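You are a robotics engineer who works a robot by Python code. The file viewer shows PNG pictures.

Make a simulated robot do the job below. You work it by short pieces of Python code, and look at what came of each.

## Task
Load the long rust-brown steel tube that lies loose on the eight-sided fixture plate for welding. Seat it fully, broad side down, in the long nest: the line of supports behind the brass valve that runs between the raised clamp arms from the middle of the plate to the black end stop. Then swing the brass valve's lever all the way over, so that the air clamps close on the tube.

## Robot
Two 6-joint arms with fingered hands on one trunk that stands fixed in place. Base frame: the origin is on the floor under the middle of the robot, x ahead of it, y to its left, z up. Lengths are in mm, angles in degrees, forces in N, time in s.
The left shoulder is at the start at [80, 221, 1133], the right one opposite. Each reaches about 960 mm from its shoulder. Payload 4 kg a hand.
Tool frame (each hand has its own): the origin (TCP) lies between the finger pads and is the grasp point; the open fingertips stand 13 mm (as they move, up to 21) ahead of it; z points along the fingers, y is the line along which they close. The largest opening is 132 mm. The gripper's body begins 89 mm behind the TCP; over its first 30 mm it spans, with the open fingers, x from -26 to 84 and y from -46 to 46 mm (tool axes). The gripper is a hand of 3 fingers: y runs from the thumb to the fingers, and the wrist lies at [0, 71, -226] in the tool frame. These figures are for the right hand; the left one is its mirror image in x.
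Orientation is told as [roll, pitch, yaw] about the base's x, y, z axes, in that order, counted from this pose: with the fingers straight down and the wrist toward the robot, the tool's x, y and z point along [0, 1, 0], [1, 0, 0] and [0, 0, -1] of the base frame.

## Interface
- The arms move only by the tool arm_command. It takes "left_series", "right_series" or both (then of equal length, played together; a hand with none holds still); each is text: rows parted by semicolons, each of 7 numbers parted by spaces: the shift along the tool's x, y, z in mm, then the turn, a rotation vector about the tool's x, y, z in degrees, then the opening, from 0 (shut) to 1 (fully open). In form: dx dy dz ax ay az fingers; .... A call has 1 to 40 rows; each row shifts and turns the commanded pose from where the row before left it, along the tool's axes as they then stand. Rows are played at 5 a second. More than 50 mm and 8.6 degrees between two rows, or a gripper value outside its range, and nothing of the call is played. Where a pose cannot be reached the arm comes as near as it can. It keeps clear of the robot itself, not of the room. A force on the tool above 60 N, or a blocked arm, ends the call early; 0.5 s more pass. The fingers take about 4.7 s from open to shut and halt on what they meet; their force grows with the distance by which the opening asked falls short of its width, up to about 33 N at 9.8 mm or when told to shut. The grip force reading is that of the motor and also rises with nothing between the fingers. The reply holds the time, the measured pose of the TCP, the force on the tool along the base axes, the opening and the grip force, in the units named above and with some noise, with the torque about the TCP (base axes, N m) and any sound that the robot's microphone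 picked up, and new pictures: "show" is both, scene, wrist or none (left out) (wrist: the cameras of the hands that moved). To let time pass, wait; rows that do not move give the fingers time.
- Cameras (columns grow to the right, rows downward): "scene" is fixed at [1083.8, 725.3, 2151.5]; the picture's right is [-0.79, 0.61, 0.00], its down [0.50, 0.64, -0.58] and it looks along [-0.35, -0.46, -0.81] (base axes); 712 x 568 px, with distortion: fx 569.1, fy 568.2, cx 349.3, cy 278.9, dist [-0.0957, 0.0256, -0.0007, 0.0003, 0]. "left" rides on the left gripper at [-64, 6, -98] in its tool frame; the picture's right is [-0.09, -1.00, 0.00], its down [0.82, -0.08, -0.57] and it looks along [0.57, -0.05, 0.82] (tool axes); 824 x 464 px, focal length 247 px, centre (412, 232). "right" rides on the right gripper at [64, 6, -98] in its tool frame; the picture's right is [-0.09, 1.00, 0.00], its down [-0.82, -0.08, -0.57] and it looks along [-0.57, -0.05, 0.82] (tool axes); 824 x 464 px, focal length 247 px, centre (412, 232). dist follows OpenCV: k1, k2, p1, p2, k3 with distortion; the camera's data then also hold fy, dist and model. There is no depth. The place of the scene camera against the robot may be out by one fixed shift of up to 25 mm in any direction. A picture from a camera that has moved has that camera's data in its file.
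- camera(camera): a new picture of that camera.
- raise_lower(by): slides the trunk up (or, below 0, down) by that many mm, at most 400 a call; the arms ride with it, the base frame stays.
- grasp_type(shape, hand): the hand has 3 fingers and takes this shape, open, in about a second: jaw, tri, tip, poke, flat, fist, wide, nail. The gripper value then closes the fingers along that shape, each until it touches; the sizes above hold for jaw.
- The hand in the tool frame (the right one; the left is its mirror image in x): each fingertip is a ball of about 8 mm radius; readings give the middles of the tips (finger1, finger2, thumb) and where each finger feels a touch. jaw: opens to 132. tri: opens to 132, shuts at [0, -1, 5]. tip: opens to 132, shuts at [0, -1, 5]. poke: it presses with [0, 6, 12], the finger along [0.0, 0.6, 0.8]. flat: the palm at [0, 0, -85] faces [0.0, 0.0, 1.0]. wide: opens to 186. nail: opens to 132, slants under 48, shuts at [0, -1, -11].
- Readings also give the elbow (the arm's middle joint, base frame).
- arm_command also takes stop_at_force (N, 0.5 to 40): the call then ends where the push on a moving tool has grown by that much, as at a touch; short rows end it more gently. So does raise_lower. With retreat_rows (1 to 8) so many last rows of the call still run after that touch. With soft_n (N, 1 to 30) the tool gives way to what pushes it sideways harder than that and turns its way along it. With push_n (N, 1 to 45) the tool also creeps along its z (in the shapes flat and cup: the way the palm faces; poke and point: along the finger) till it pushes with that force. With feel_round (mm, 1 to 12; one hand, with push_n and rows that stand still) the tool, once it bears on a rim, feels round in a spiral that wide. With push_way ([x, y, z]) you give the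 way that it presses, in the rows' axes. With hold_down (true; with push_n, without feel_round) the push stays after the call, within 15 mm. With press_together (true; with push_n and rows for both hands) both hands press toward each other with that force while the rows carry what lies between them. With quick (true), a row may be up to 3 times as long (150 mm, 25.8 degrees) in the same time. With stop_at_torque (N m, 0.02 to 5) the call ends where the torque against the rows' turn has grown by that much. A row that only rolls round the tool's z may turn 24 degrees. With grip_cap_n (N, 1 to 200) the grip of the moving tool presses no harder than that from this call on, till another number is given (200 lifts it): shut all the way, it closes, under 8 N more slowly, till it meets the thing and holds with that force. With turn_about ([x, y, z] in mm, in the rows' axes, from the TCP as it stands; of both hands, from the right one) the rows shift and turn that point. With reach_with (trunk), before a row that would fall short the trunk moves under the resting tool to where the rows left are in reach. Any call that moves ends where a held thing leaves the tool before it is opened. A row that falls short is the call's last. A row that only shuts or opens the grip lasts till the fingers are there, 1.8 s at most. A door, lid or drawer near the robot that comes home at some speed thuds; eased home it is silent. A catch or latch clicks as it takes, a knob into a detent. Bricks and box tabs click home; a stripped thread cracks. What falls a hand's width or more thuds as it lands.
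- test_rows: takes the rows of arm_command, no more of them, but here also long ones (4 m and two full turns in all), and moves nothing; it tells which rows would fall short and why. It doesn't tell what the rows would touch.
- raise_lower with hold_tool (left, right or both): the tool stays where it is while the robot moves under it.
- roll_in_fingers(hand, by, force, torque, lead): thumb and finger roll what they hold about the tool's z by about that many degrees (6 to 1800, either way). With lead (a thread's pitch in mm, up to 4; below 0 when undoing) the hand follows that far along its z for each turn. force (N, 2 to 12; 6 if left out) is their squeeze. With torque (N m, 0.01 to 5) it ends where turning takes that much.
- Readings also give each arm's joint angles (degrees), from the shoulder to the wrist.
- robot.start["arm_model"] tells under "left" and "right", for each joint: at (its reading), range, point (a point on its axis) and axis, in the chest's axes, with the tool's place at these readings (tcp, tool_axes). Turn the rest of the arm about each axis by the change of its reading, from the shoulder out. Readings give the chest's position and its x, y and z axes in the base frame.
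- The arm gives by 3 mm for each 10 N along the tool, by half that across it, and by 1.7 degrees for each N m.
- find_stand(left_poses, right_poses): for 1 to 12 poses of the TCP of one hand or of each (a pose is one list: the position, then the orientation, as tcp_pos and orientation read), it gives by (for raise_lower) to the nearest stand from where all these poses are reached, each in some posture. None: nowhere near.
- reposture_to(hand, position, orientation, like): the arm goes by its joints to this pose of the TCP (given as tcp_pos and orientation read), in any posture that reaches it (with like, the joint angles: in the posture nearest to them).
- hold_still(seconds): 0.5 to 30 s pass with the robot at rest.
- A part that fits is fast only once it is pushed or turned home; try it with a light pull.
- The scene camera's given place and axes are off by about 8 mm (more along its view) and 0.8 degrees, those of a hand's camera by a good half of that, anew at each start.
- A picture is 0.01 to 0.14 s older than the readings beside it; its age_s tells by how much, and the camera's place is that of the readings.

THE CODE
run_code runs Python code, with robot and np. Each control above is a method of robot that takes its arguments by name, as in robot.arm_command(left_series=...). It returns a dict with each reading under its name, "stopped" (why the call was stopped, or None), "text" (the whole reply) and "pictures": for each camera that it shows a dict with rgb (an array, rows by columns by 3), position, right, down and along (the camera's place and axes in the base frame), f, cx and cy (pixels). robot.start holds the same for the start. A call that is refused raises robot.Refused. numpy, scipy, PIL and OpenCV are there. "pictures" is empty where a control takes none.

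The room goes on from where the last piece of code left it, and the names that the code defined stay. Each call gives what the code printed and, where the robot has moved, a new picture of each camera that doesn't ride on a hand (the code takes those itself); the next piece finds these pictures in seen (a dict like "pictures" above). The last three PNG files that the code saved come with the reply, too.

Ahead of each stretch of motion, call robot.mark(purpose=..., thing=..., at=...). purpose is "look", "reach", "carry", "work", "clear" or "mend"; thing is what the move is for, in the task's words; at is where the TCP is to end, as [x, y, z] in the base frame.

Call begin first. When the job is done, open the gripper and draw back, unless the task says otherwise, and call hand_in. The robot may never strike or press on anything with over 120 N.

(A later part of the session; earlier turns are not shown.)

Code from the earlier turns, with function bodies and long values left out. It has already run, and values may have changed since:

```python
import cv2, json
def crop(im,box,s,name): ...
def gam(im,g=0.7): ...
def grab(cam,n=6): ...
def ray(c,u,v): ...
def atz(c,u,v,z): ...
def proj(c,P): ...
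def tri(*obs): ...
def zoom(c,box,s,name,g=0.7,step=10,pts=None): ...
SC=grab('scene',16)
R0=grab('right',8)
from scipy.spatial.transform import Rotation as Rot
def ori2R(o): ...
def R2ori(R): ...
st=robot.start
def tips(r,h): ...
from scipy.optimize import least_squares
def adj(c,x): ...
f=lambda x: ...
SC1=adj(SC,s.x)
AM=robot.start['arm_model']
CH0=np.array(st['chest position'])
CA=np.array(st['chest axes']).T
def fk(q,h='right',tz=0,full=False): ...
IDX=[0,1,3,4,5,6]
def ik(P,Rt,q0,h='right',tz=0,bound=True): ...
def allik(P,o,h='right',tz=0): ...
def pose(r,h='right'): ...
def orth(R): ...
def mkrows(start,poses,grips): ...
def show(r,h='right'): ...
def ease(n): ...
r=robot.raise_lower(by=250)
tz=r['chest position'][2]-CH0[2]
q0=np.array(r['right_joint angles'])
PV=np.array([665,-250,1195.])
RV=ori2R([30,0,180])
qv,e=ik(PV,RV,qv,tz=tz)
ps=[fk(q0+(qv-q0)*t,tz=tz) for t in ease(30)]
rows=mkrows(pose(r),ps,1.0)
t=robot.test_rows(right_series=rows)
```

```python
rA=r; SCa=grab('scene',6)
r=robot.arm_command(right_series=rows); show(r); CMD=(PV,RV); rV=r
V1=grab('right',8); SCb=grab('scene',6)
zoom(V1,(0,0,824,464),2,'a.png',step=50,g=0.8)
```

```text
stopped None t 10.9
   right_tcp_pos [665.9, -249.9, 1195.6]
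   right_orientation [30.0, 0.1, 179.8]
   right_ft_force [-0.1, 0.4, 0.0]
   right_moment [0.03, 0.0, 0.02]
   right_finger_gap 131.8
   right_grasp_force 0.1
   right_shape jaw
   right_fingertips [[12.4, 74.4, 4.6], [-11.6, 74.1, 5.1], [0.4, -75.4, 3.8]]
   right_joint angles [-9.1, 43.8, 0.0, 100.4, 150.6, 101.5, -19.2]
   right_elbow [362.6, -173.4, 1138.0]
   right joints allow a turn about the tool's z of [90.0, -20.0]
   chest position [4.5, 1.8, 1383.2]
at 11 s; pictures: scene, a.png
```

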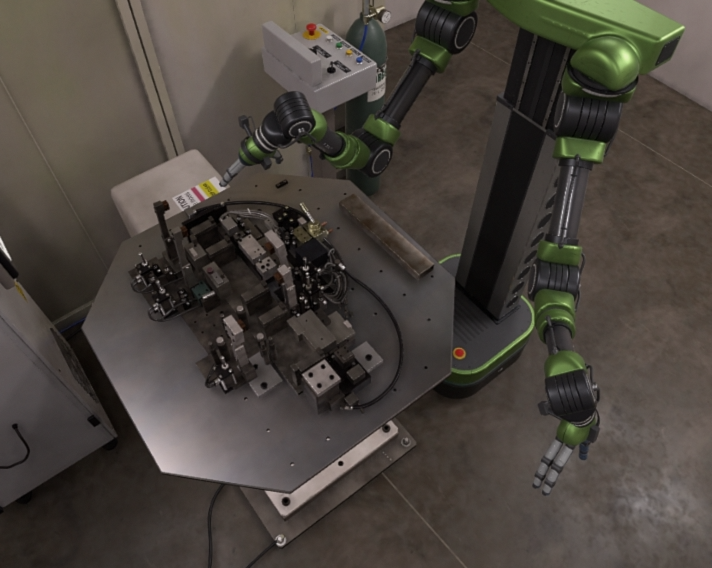

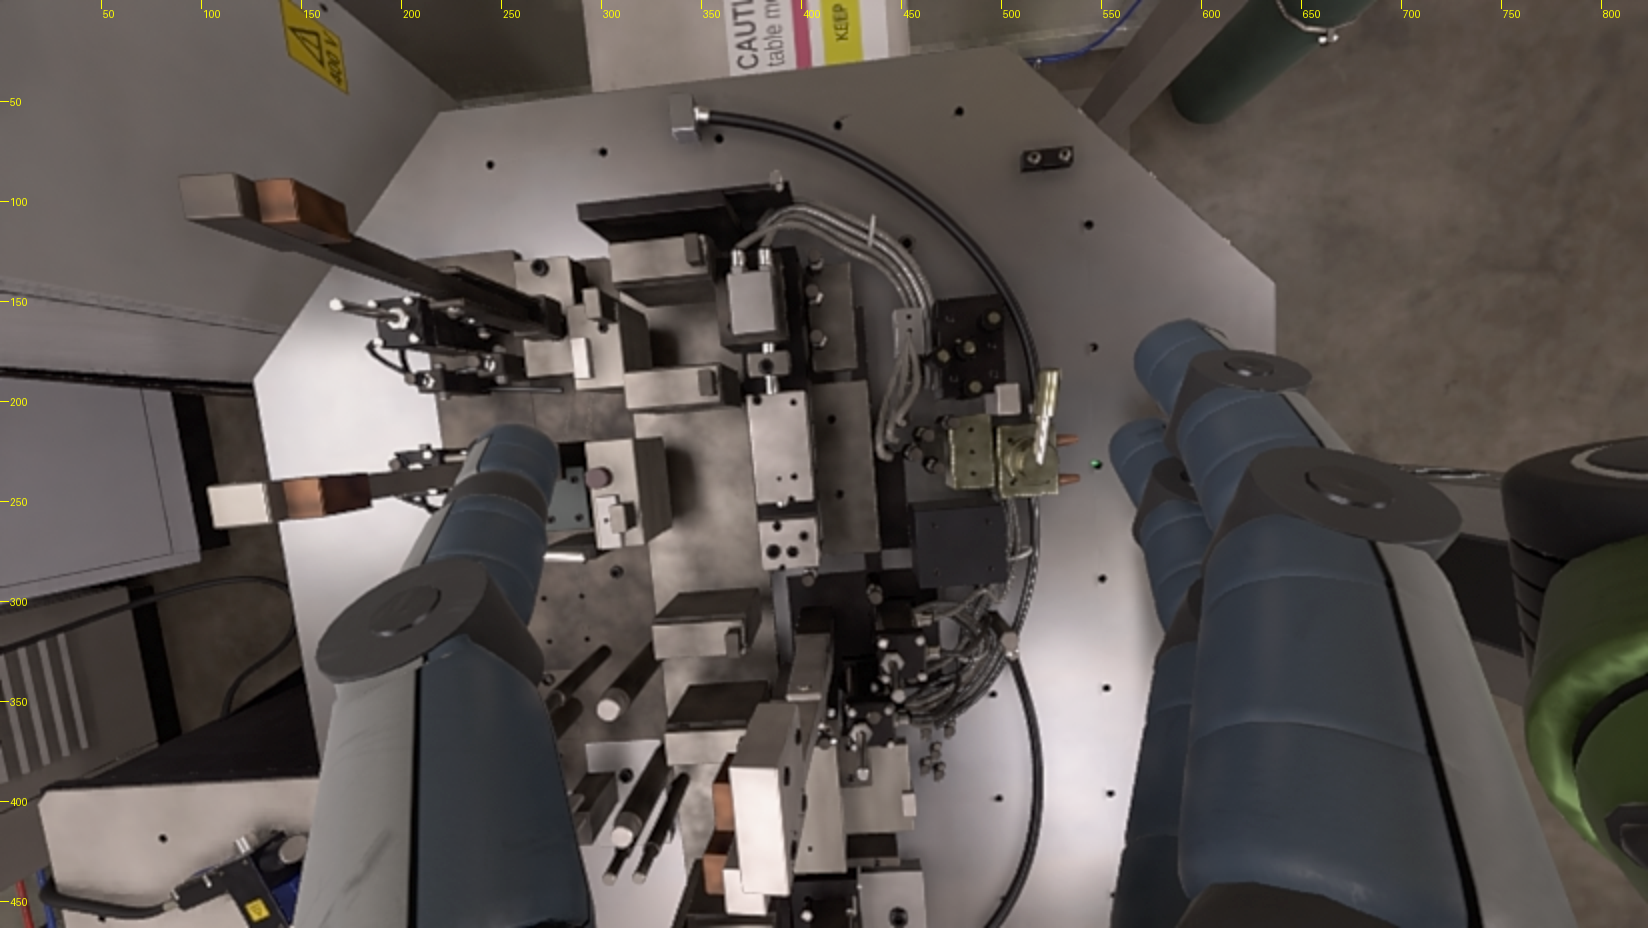

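```python
zoom(V1,(270,80,430,230),8,'a.png')
zoom(V1,(270,200,430,400),7,'b.png')
zoom(V1,(450,140,570,300),8,'c.png')
```

```text
at 11 s; pictures: a.png, b.png, c.png
```

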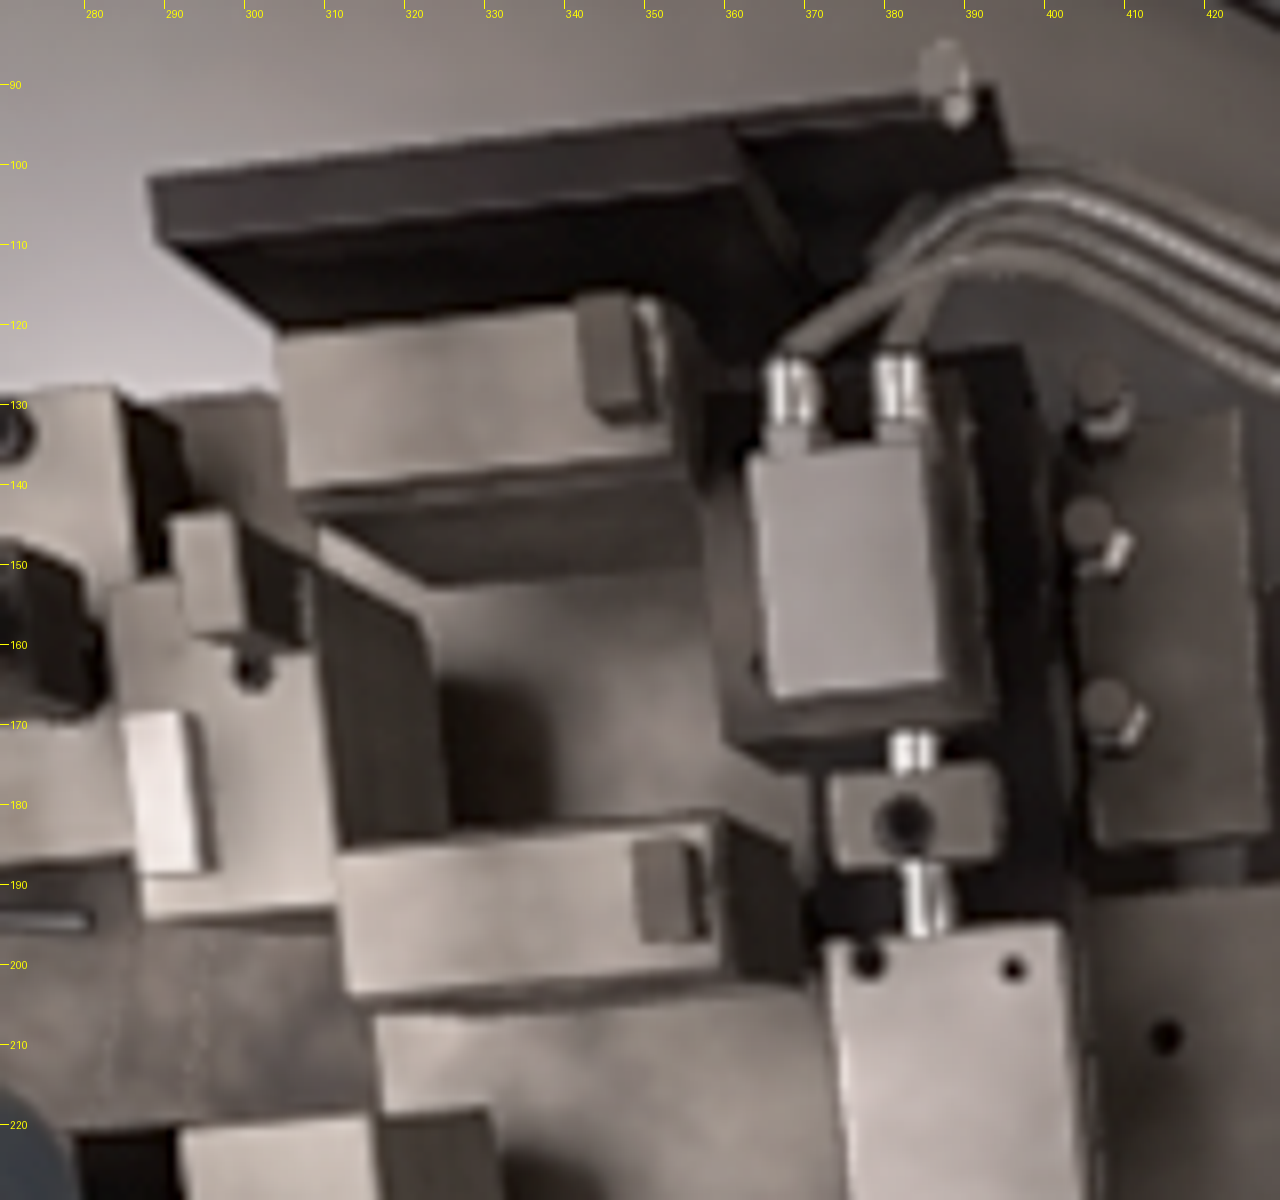

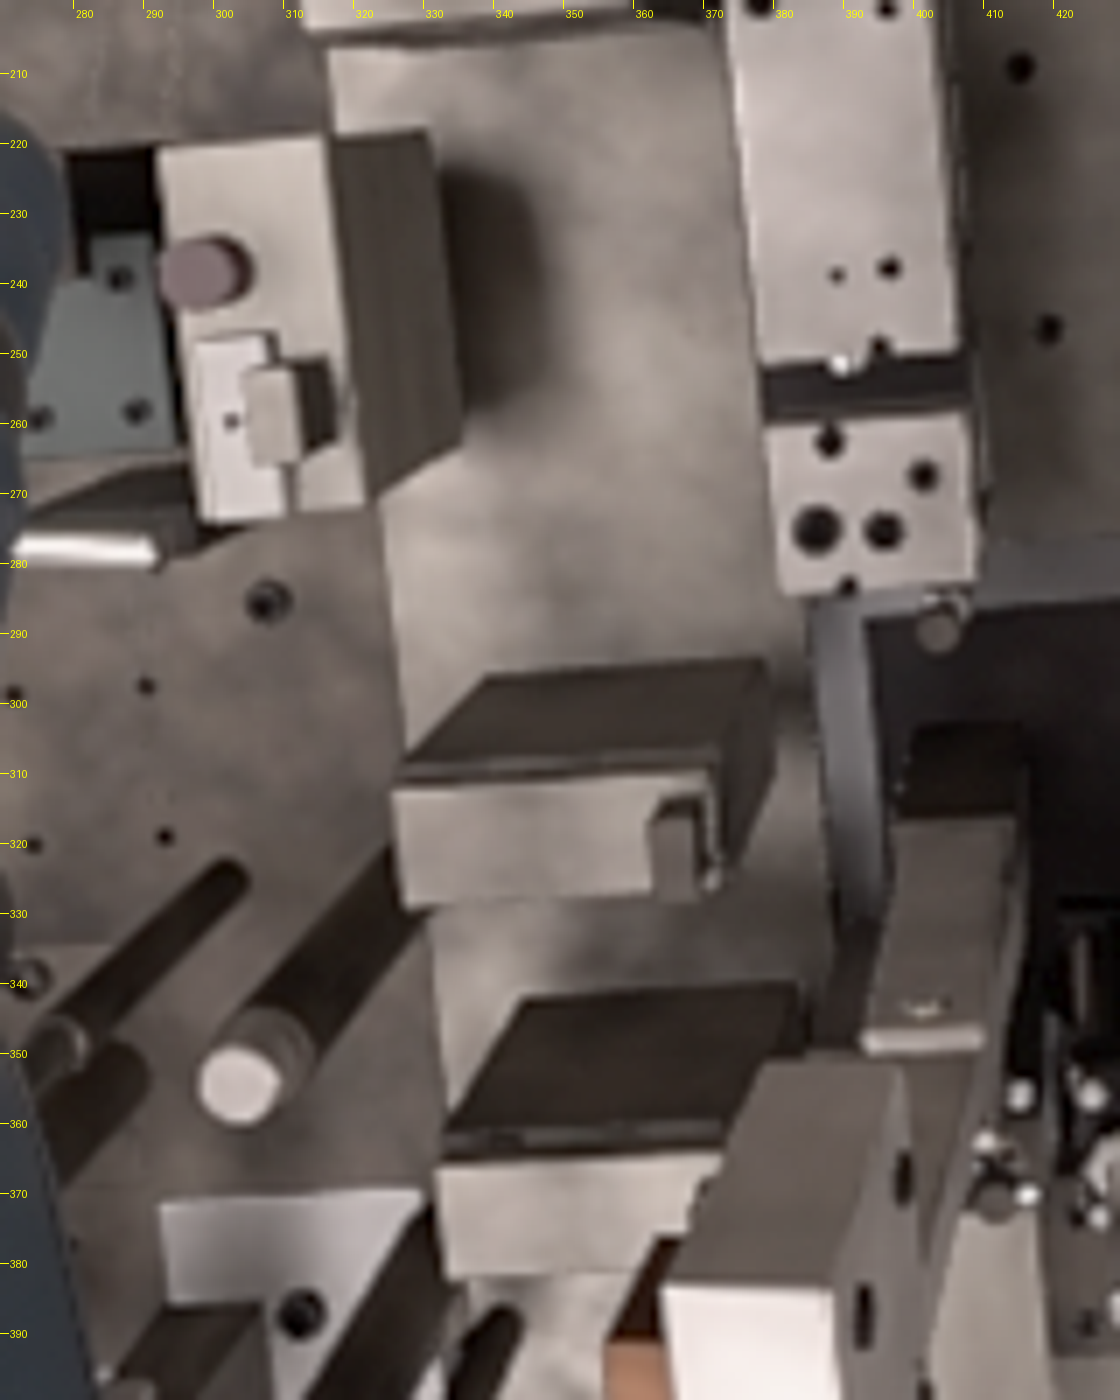

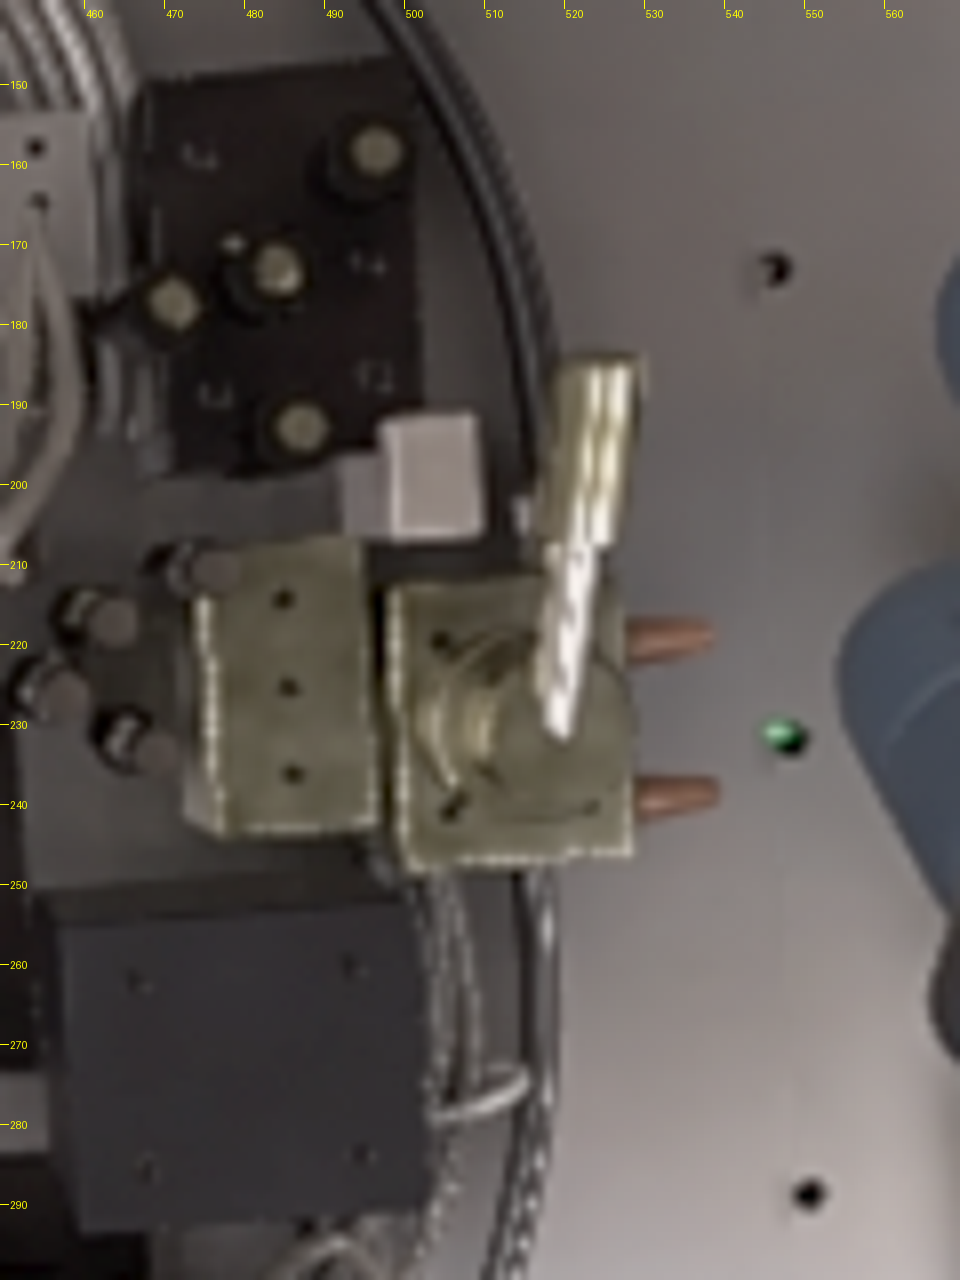

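```python
print('muff1',tri((SC1,331.5,229.5),(R0,577.5,39),(V1,539.3,238.6)))
print('brass hole',tri((SC1,300.6,233.7),(R0,639.7,56),(V1,485.5,225.5)))
print('white',tri((SC1,258,249.2),(R0,776.5,39),(V1,396.5,237.8)))
print('big',tri((SC1,262.3,266.6),(V1,386.2,275.2)))
for s_ in [(318,208),(337.7,227.6),(358.4,248.5)]:
    print(s_,[tri((SC1,*s_),(V1,*v)) for v in [(546.3,173),(548,231.5),(550.5,288.7)]])
print(tri((R0,554,46.3),(V1,548,231.5)))
zoom(SCb,(200,100,330,210),9,'a.png',pts=None)
print(proj(SC1,tips(rV,'right')),proj(SC1,tips(rV,'left')))
zoom(SCb,(520,420,600,505),10,'b.png')
```

```text
muff1 (array([ 475.4, -191.9,  894.7]), [2.8, 0.8, 3.3])
brass hole (array([ 564.2, -221.3,  910.2]), [1.2, 1.2, 1.9])
white (array([ 704.3, -216.4,  950. ]), [1.3, 1.2, 1.6])
big (array([ 725.2, -161. ,  945.4]), [0.3, 0.3])
(318, 208) [(array([ 447.5, -301.6,  872.1]), [1.3, 1.3]), (array([ 501.8, -214.6,  981.9]), [2.0, 2.0]), (array([ 534.6, -161.6, 1049. ]), [2.9, 2.9])]
(337.7, 227.6) [(array([ 366.7, -318.3,  708.6]), [0.3, 0.3]), (array([ 448.1, -200.8,  873.2]), [0.9, 0.9]), (array([ 494.8, -132.6,  968.9]), [2.1, 2.1])]
(358.4, 248.5) [(array([ 262.5, -339.8,  496.9]), [1.9, 1.9]), (array([ 383.7, -184. ,  742.2]), [0.1, 0.1]), (array([449.2, -99.1, 876.1]), [1.5, 1.5])]
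(array([ 450.3, -199.4,  879.3]), [2.1, 2.1])
[[273.35097935 152.40767453]
 [278.25621942 160.72181263]
 [222.74131327 182.62086717]] [[536.46790635 483.3257075 ]
 [546.60415628 490.69037818]
 [582.90230537 455.08775735]]
at 11 s; pictures: a.png, b.png
```

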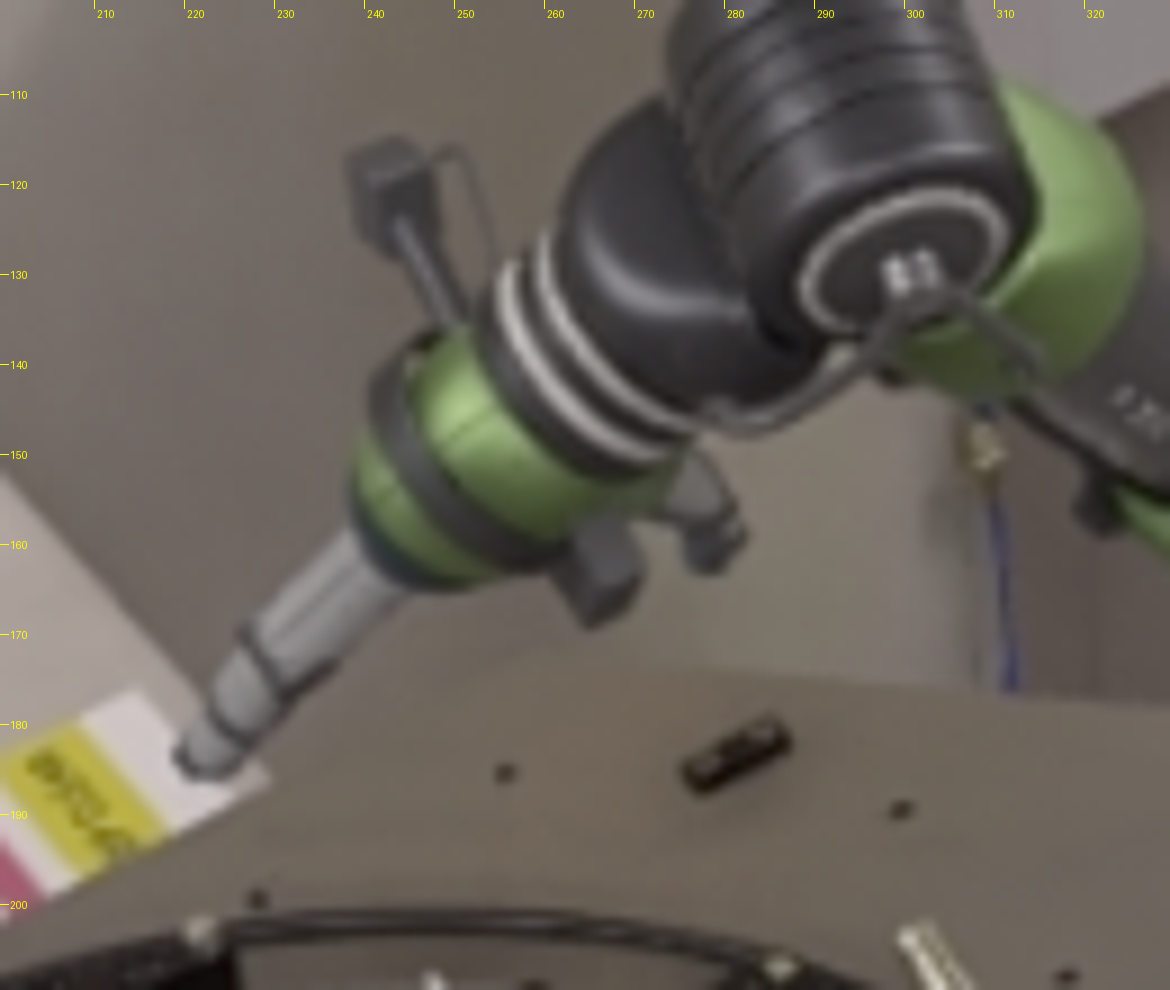

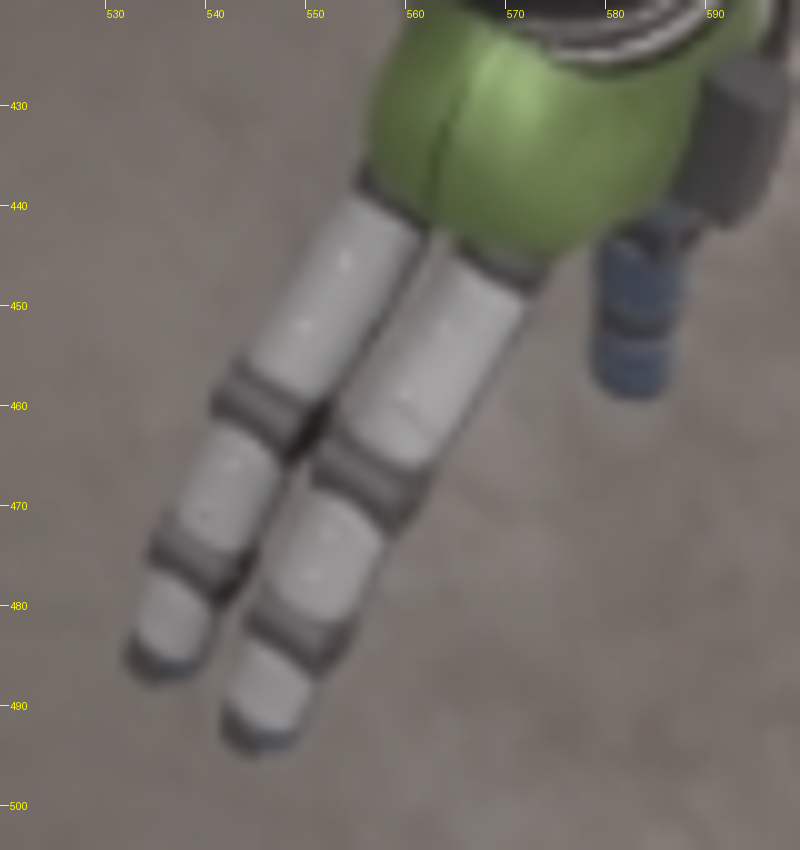

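```python
def blob(c,u,v,rad=3.5,sign=-1):
    G=c['rgb'].astype(float).mean(2)
    for it in range(4):
        u0,v0=int(round(u)),int(round(v)); n=int(rad)+3
        ys,xs=np.mgrid[v0-n:v0+n+1,u0-n:u0+n+1]; W=G[ys,xs]; d=np.hypot(xs-u,ys-v)
        bg=np.median(W[(d>rad)&(d<rad+2)]); w=np.clip(sign*(W-bg),0,None)*(d<=rad); w=np.clip(w-0.25*w.max(),0,None)
        u,v=(w*xs).sum()/w.sum(),(w*ys).sum()/w.sum()
    return round(u,2),round(v,2)
VIEWS={'S':SC,'R0':R0,'V1':V1}; TOOL={'R0':pose(st),'V1':pose(rV)}
OBS={}
for i,v in enumerate([(546.3,173),(550.5,288.7),(553,343.5),(555,396.5),(544,112),(479,55),(418.5,62),(499,398.5),(244.5,82)]):
    v=blob(V1,*v); P=atz(V1,*v,875); s_=proj(SC1,P)[0]; sb=blob(SC,*s_,rad=2.5); print(v,P.round(0),s_.round(1),sb)
    if i<8: OBS['h%d'%i]={'V1':v,'S':sb}
OBS['hg']={'S':blob(SC,337.7,227.6,2.5),'R0':blob(R0,554,46.3),'V1':(547.6,231.5)}
OBS['brass1']={'S':(300.6,233.7),'R0':blob(R0,639.7,56,2.5),'V1':blob(V1,485.5,225.5,2.5)}
OBS['brass2']={'S':(304.3,237.3),'R0':blob(R0,645,41,2.5),'V1':blob(V1,486,236.3,2.5)}
OBS['brass3']={'S':(297,229.8),'R0':blob(R0,634.7,70,2.5),'V1':blob(V1,484.8,214.3,2.5)}
OBS['w1']={'S':blob(SC,258,249.2,1.8),'R0':blob(R0,776.5,39),'V1':blob(V1,396.5,237.8,2.5)}
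OBS['w2']={'S':blob(SC,254.6,251.3,1.6),'R0':blob(R0,785.7,37.6,2.5),'V1':blob(V1,389,238.8,2.5)}
OBS['g1']={'R0':blob(R0,722.7,24,4.5),'V1':blob(V1,419.3,246.5)}
OBS['b1']={'S':blob(SC,262.3,266.6,2.6),'V1':blob(V1,386.2,275.2,4.5)}
OBS['b2']={'S':blob(SC,267.2,264.4,2.2),'V1':blob(V1,395.8,275.4,3.8)}
OBS['b3']={'S':blob(SC,268,260,2),'V1':blob(V1,401.5,267.5,3.2)}
OBS['p1']={'S':blob(SC,206.4,314.4,2),'V1':blob(V1,290.3,297.5,2.5)}
OBS['p2']={'S':blob(SC,213.8,324.8,2),'V1':blob(V1,293,319,2.5)}
OBS['post']={'S':(239.5,308),'V1':(303.7,354.6)}
OBS['k1']={'S':(286,206.8),'V1':(496.5,158.3)};OBS['k2']={'S':(290.7,219.7),'V1':(487.2,192.7)};OBS['k3']={'S':(279.4,218),'V1':(471,177.3)}
TP=np.vstack([tips(st,'left'),tips(st,'right'),tips(rV,'left'),tips(rV,'right')[2:]])
TU=np.array([(507.7,514),(515.5,520.3),(549,488.5),(372.3,92.3),(366.5,88),(413,69.5),(536,483.8),(545.8,491),(582.6,455.3),(222.5,182.7)])
def handadj(c,T,x):
    Rt=T[1]; return adj(c,np.r_[Rt@x[:3],Rt@x[3:6]])
def bundle():
    global CAM,PTS,XH,XS,ZP
    names=list(OBS); hv=[k for k in VIEWS if k!='S']
    def cams(x):
        C={'S':adj(SC,x[:6])}
        for i,k in enumerate(hv): C[k]=adj(handadj(VIEWS[k],TOOL[k],x[6:12]),x[13+6*i:19+6*i])
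        return C
    n0=13+6*len(hv); x0=np.zeros(n0); x0[:6]=[2,-18.6,-11,-.58,0,.38]; x0[12]=875; C=cams(x0)
    x0=np.r_[x0,np.concatenate([tri(*[(C[k],*v) for k,v in OBS[n].items()])[0] for n in names])]
    def f(x):
        C=cams(x); X=x[n0:].reshape(-1,3); res=[]
        for k in C:
            ii=[i for i,n in enumerate(names) if k in OBS[n]]
            if ii: res.append(((proj(C[k],X[ii])-np.array([OBS[names[i]][k] for i in ii]))/0.3).ravel())
        res+= [((proj(C['S'],TP)-TU)/0.5).ravel(),x[:3]/15,x[3:6]/0.6,x[6:9]/3.5,x[9:12]/0.4]
        res.append((x[13:n0].reshape(-1,6)/[.4,.4,.4,.08,.08,.08]).ravel())
        res.append(np.array([(X[i,2]-x[12])/0.5 for i,n in enumerate(names) if n[0]=='h']))
        return np.concatenate(res)
    s=least_squares(f,x0,loss='soft_l1',f_scale=2); CAM=cams(s.x); PTS=dict(zip(names,s.x[n0:].reshape(-1,3))); XH=s.x[6:12]; XS=s.x[:6]; ZP=s.x[12]
    sd=np.sqrt(np.diag(np.linalg.inv(s.jac.T@s.jac)))
    print('scene',XS.round(2),'hand',XH.round(2),'sd',sd[6:13].round(2),'zp',ZP.round(1),'rms',np.sqrt(np.mean(s.fun**2)).round(2))
    for i,n in enumerate(names): print(n,PTS[n].round(1),sd[n0+3*i:n0+3*i+3].round(1),{k:float(np.linalg.norm(proj(CAM[k],PTS[n])[0]-v).round(1)) for k,v in OBS[n].items()})
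bundle()
```

```text
(np.float64(546.79), np.float64(173.13)) [ 447. -301.  875.] [318.6 207. ] (np.float64(318.02), np.float64(208.21))
(np.float64(550.64), np.float64(288.86)) [447. -98. 875.] [359.7 248.2] (np.float64(358.56), np.float64(248.67))
(np.float64(552.74), np.float64(343.54)) [446.   4. 875.] [382.4 270.7] (np.float64(380.55), np.float64(270.73))
(np.float64(554.76), np.float64(396.28)) [446. 106. 875.] [406.5 294.7] (np.float64(403.92), np.float64(294.35))
(np.float64(543.88), np.float64(111.88)) [ 448. -402.  875.] [299.5 188.5] (np.float64(299.69), np.float64(189.52))
(np.float64(479.17), np.float64(55.29)) [ 549. -503.  875.] [255.  184.6] (np.float64(255.65), np.float64(185.46))
(np.float64(418.48), np.float64(62.2)) [ 650. -503.  875.] [227.1 198.8] (np.float64(228.44), np.float64(201.56))
(np.float64(498.79), np.float64(398.76)) [548. 107. 875.] [377.1 314.3] (np.float64(375.25), np.float64(313.26))
(np.float64(244.6), np.float64(81.94)) [ 955. -503.  875.] [137.  245.4] (np.float64(139.75), np.float64(245.58))
scene [ -2.   -12.29 -12.33  -0.8   -0.12   0.54] hand [-2.21  1.32  5.43  0.1  -0.03  0.13] sd [1.36 1.48 2.1  0.16 0.17 0.14 1.56] zp 874.3 rms 2.87
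h0 [ 450.  -300.5  874.3] [0.9 1.  1.6] {'V1': 0.1, 'S': 0.3}
h1 [ 450.2 -100.2  874.3] [0.8 0.9 1.6] {'V1': 0.0, 'S': 0.1}
h2 [450.1   0.2 874.4] [0.9 0.9 1.6] {'V1': 0.0, 'S': 0.1}
h3 [450.1 100.9 874.5] [0.9 0.9 1.6] {'V1': 0.1, 'S': 0.2}
h4 [ 450.8 -400.2  874.4] [0.9 1.1 1.6] {'V1': 0.0, 'S': 0.1}
h5 [ 550.4 -500.1  874.4] [0.9 1.2 1.6] {'V1': 0.1, 'S': 0.2}
h6 [ 650.  -500.4  874.2] [0.9 1.3 1.6] {'V1': 0.2, 'S': 1.8}
h7 [550.2 101.4 874.6] [0.9 0.9 1.6] {'V1': 0.2, 'S': 0.3}
hg [ 451.3 -200.7  874.1] [0.7 0.9 1.5] {'S': 0.4, 'R0': 0.3, 'V1': 0.7}
brass1 [ 563.9 -223.3  907.2] [0.7 0.9 1.6] {'S': 0.1, 'R0': 0.0, 'V1': 0.1}
brass2 [ 563.7 -205.7  907.2] [0.7 0.9 1.6] {'S': 0.2, 'R0': 0.0, 'V1': 0.1}
brass3 [ 563.9 -241.   907.5] [0.7 0.9 1.6] {'S': 0.2, 'R0': 0.2, 'V1': 0.1}
w1 [ 703.6 -218.8  946.5] [0.8 1.  1.8] {'S': 0.1, 'R0': 0.0, 'V1': 0.0}
w2 [ 715.  -218.3  946.1] [0.8 1.  1.8] {'S': 0.3, 'R0': 0.2, 'V1': 0.1}
g1 [ 673.1 -196.3  896.5] [0.9 1.  1.9] {'R0': 0.2, 'V1': 0.4}
b1 [ 724.8 -162.6  943.3] [0.8 1.  1.9] {'S': 0.2, 'V1': 0.1}
b2 [ 710.3 -161.3  943. ] [0.8 1.  1.9] {'S': 0.2, 'V1': 0.1}
b3 [ 700.7 -172.6  942.4] [0.8 1.  1.9] {'S': 0.2, 'V1': 0.1}
p1 [ 897.5 -128.5  913.6] [1.2 1.1 2. ] {'S': 7.6, 'V1': 0.5}
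p2 [898.2 -90.3 912.8] [1.2 1.1 1.9] {'S': 7.4, 'V1': 0.5}
post [848.9 -63.7 978.3] [0.9 1.2 1.8] {'S': 0.7, 'V1': 0.3}
k1 [ 545.3 -324.6  921.5] [1.  1.1 2.4] {'S': 0.1, 'V1': 0.1}
k2 [ 561.7 -274.6  920.3] [0.9 1.  2.2] {'S': 0.2, 'V1': 0.1}
k3 [ 584.7 -300.   920.6] [0.9 1.1 2.2] {'S': 0.0, 'V1': 0.0}
at 11 s; pictures: none, as the robot has not moved
```

```python
for k in ('p1','p2','h6'): OBS.pop(k)
import io,contextlib
b=io.StringIO()
with contextlib.redirect_stdout(b): bundle()
print(b.getvalue().split('\n')[0:4])
S=CAM['S'];C1=CAM['V1']
F={'sup3 far +y':((245,301),(327,329.3)),'sup3 far -y':((240.3,294.5),(325.3,312.3)),'sup4 far +y':((263.5,324.3),(333,382.3)),'sup4 far -y':((258,317.5),(331.8,366.2)),
'sup2 far +y':((209,255),(313,204.2)),'sup2 far -y':((204.7,249),(311.5,185.5)),
'stop far -y':((181.5,223.3),(287.7,101.5)),
'grayblk near -y':((213,261),(315.7,219)),'grayblk far -y':((201.7,267.3),(292,220.5)),'grayblk near +y':((228.3,280.3),(321.5,271.5)),
'white near..':((252.5,259),(378,251.5)),'white -y':((237.5,241.5),(372.7,197)),'wcyl':((228.5,229.5),(366.3,166.8)),
'pink':((209.5,269.5),(298,238.7)),'farstop2':((222,275.5),(308,258.8)),'farstop1':((192.3,236.5),(295.5,151)),'blkA far+y':((194.5,260.5),(287.5,194.5)),
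'nearA top':((278,247.5),(370,446)),'nearA top-y':((264,233.7),(364,383.5)),'farA top':((157,203.5),(104,97)),'farB top':((176,229.5),(119.5,252.5)),'lever tip':((301.3,203),(524.3,184.3)),'lever root':((313.5,222.5),(519.2,231.5))}
for n,(a,b_) in F.items(): print(n,tri((S,*a),(C1,*b_)))
zoom(S,(175,205,245,295),14,'a.png',g=0.6)
zoom(S,(330,185,440,290),11,'b.png',g=0.6)
```

```text
['scene [ -2.73 -17.01  -8.84  -0.61  -0.21   0.47] hand [-5.09 -1.16  6.45 -0.14  0.18 -0.13] sd [1.33 1.45 2.26 0.16 0.17 0.13 1.57] zp 873.3 rms 0.42', "h0 [ 449.6 -300.6  873.2] [0.9 1.  1.6] {'V1': 0.2, 'S': 0.4}", "h1 [ 449.8 -100.5  873.2] [0.8 0.9 1.6] {'V1': 0.0, 'S': 0.1}", "h2 [449.6  -0.4 873.3] [0.9 0.9 1.6] {'V1': 0.1, 'S': 0.1}"]
sup3 far +y (array([820.1, -89.1, 953.9]), [0.4, 0.4])
sup3 far -y (array([ 819.7, -114.9,  952.7]), [0.3, 0.3])
sup4 far +y (array([820. ,  -3.3, 953. ]), [0.4, 0.4])
sup4 far -y (array([819.8, -28.8, 951.8]), [0.0, 0.0])
sup2 far +y (array([ 820.4, -277.6,  952.3]), [0.5, 0.5])
sup2 far -y (array([ 819.6, -304.4,  951.3]), [0.2, 0.2])
stop far -y (array([ 831.1, -414.9,  966.8]), [1.2, 1.2])
grayblk near -y (array([ 820.8, -256. ,  948.3]), [0.6, 0.6])
grayblk far -y (array([ 855.9, -256.2,  948.7]), [0.1, 0.1])
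grayblk near +y (array([ 820.6, -176.3,  947.7]), [0.3, 0.3])
white near.. (array([ 732.7, -199.8,  945.2]), [0.4, 0.4])
white -y (array([ 733.1, -280.5,  942.2]), [0.9, 0.9])
wcyl (array([ 735.2, -321.8,  956.5]), [1.1, 1.1])
pink (array([ 844.8, -229.2,  958.6]), [0.2, 0.2])
farstop2 (array([ 830.7, -196.4,  956.9]), [4.3, 4.3])
farstop1 (array([ 829.2, -350.4,  967.6]), [0.3, 0.3])
blkA far+y (array([ 860. , -294.5,  943. ]), [1.3, 1.3])
nearA top (array([ 719.3,  -62.2, 1117.6]), [1.9, 1.9])
nearA top-y (array([ 720.7, -118.1, 1116.9]), [0.0, 0.0])
farA top (array([ 884.2, -355.2, 1130.3]), [0.2, 0.2])
farB top (array([ 886.3, -242.7, 1136.2]), [0.2, 0.2])
lever tip (array([ 519.5, -279.5,  956.8]), [1.1, 1.1])
lever root (array([ 523.4, -212.9,  936.5]), [0.5, 0.5])
at 11 s; pictures: a.png, b.png
```

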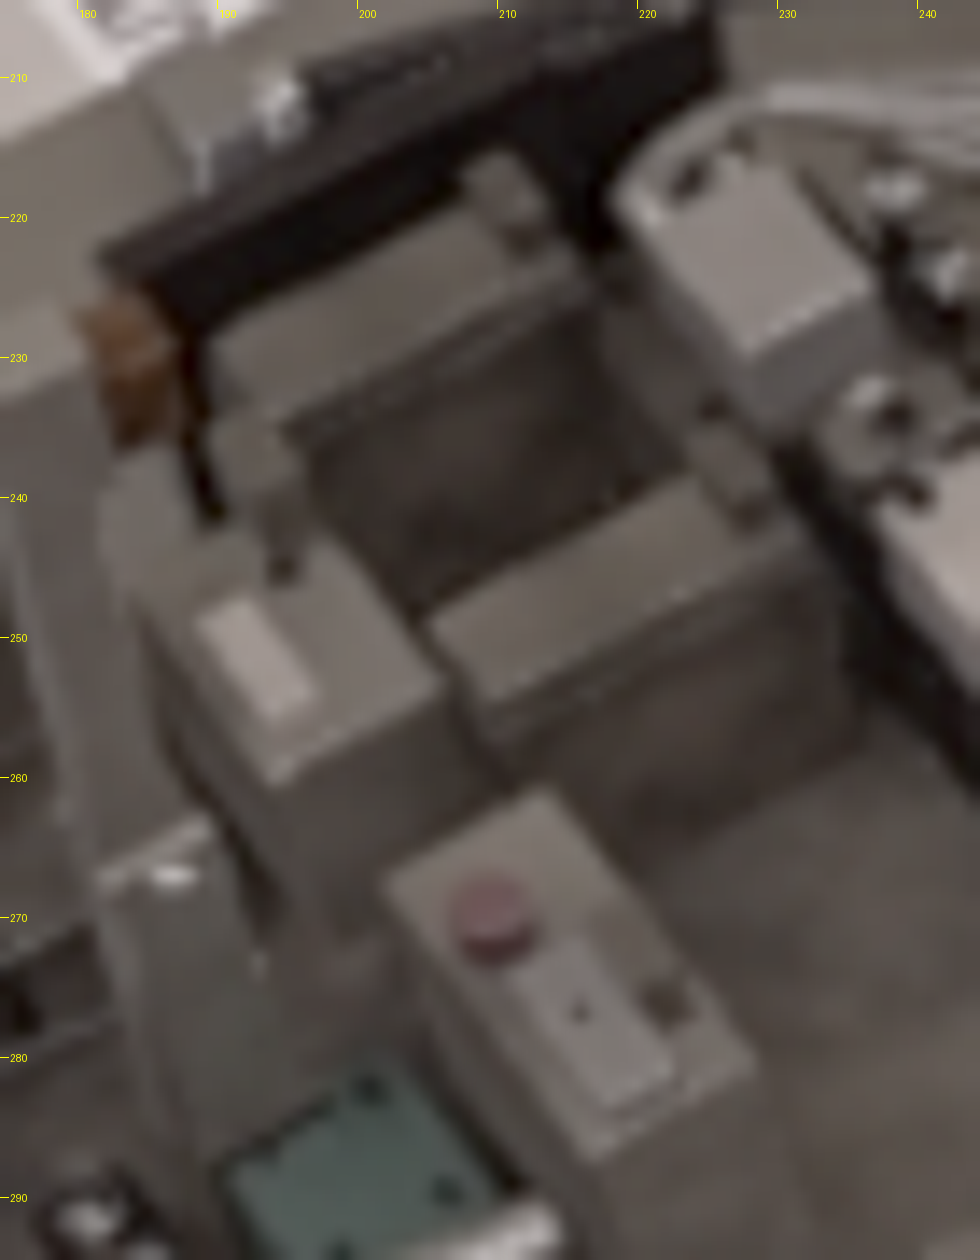

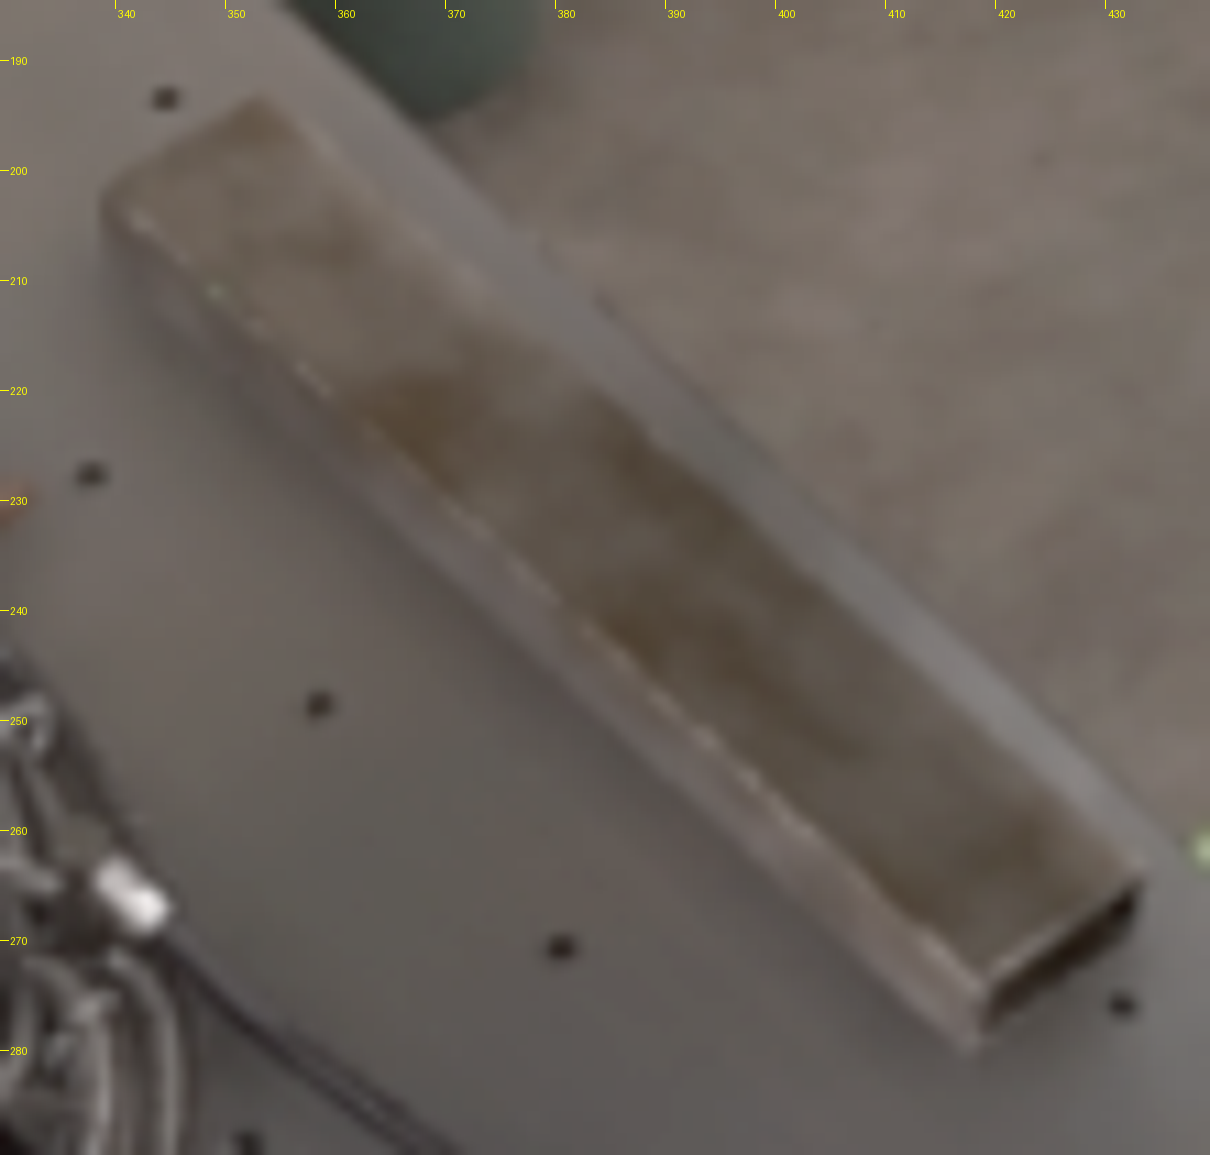

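```python
print('nearstop1',tri((S,210.3,218),(C1,345.5,123)),'nearstop2',tri((S,226.5,237),(C1,352.3,190.7)),'nearstop3',tri((S,262.5,281),(C1,365.8,322.3)))
def A(c,z,*ps): return [atz(c,*p,z).round(1).tolist() for p in ps]
for z in (962,966):
  print(z,'ns1',A(C1,z,(341.2,116.3),(342.7,130.2),(349.3,129.8)),'\nns2',A(C1,z,(348.4,184.6),(349.8,197.2),(356.3,197)),'\nns3',A(C1,z,(362.2,316.5),(363.3,328.3),(369.3,328)))
print('fs1',A(C1,967.5,(298.2,143.2),(300,158.2),(292.5,158.8)),'fs2',A(C1,967.5,(311,252),(312.3,265.5),(305.3,266)))
print('fs2 base',A(C1,948,(316.3,250.5),(317.5,263)))
print('sup1',A(C1,952.3,(303.7,121.3),(305.7,140.8),(353.3,136.3)),'sup2',A(C1,952.3,(358,182),(359.7,200)))
print('endstop',A(C1,967,(289,110.5),(361.5,102.3),(360,94.5)))
print('nearA',A(C1,1117,(364,383.5),(388.5,383.5),(394.5,446.5),(370,446)))
for z in (898,903):
  print('tube top',A(S,z,(338.8,201.8),(353.3,192.8),(433.7,264.2),(419,274.2)))
  print('  R0',A(CAM['R0'],z,(488.5,10),(531.5,10),(485.5,85),(522.5,85)))
print('tube bottom',A(S,ZP,(417.7,280.3),(339,208)))
zoom(V1,(330,290,480,464),7,'a.png')
zoom(S,(250,220,330,320),12,'b.png',g=0.6)
zoom(V1,(80,70,310,280),5,'c.png')
```

```text
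nearstop1 (array([ 756.6, -380.9,  966.5]), [0.2, 0.2]) nearstop2 (array([ 755.9, -290. ,  968.9]), [0.1, 0.1]) nearstop3 (array([ 755.8, -103.8,  970. ]), [0.7, 0.7])
962 ns1 [[762.6, -391.7, 962.0], [762.5, -373.3, 962.0], [753.4, -372.9, 962.0]] 
ns2 [[762.3, -299.5, 962.0], [762.2, -282.0, 962.0], [753.0, -281.5, 962.0]] 
ns3 [[761.8, -109.0, 962.0], [762.0, -91.1, 962.0], [753.1, -91.0, 962.0]]
966 ns1 [[761.5, -390.1, 966.0], [761.4, -371.9, 966.0], [752.3, -371.5, 966.0]] 
ns2 [[761.2, -299.0, 966.0], [761.0, -281.7, 966.0], [751.9, -281.2, 966.0]] 
ns3 [[760.7, -110.7, 966.0], [760.8, -93.0, 966.0], [752.0, -92.9, 966.0]]
fs1 [[824.0, -360.2, 967.5], [823.9, -340.1, 967.5], [834.5, -340.3, 967.5]] fs2 [[823.9, -209.8, 967.5], [824.3, -190.4, 967.5], [834.5, -190.4, 967.5]]
fs2 base [[824.9, -208.8, 948.0], [825.3, -189.9, 948.0]]
sup1 [[819.7, -394.0, 952.3], [820.0, -367.2, 952.3], [751.2, -366.9, 952.3]] sup2 [[751.0, -303.2, 952.3], [751.1, -277.6, 952.3]]
endstop [[831.6, -404.2, 967.0], [732.0, -404.9, 967.0], [733.0, -415.0, 967.0]]
nearA [[720.7, -118.1, 1117.0], [700.5, -117.1, 1117.0], [700.5, -61.2, 1117.0], [721.2, -62.4, 1117.0]]
tube top [[398.5, -263.7, 898.0], [341.2, -267.0, 898.0], [331.8, 85.0, 898.0], [386.6, 86.1, 898.0]]
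  R0 [[339.4, -150.6, 898.0], [398.6, -156.0, 898.0], [342.3, -240.5, 898.0], [400.9, -245.9, 898.0]]
tube top [[401.2, -259.8, 903.0], [344.2, -263.1, 903.0], [334.8, 87.6, 903.0], [389.4, 88.6, 903.0]]
  R0 [[338.2, -151.1, 903.0], [396.7, -156.4, 903.0], [341.1, -240.1, 903.0], [399.0, -245.3, 903.0]]
tube bottom [[389.4, 87.3, 873.3], [399.8, -261.9, 873.3]]
at 11 s; pictures: a.png, b.png, c.png
```

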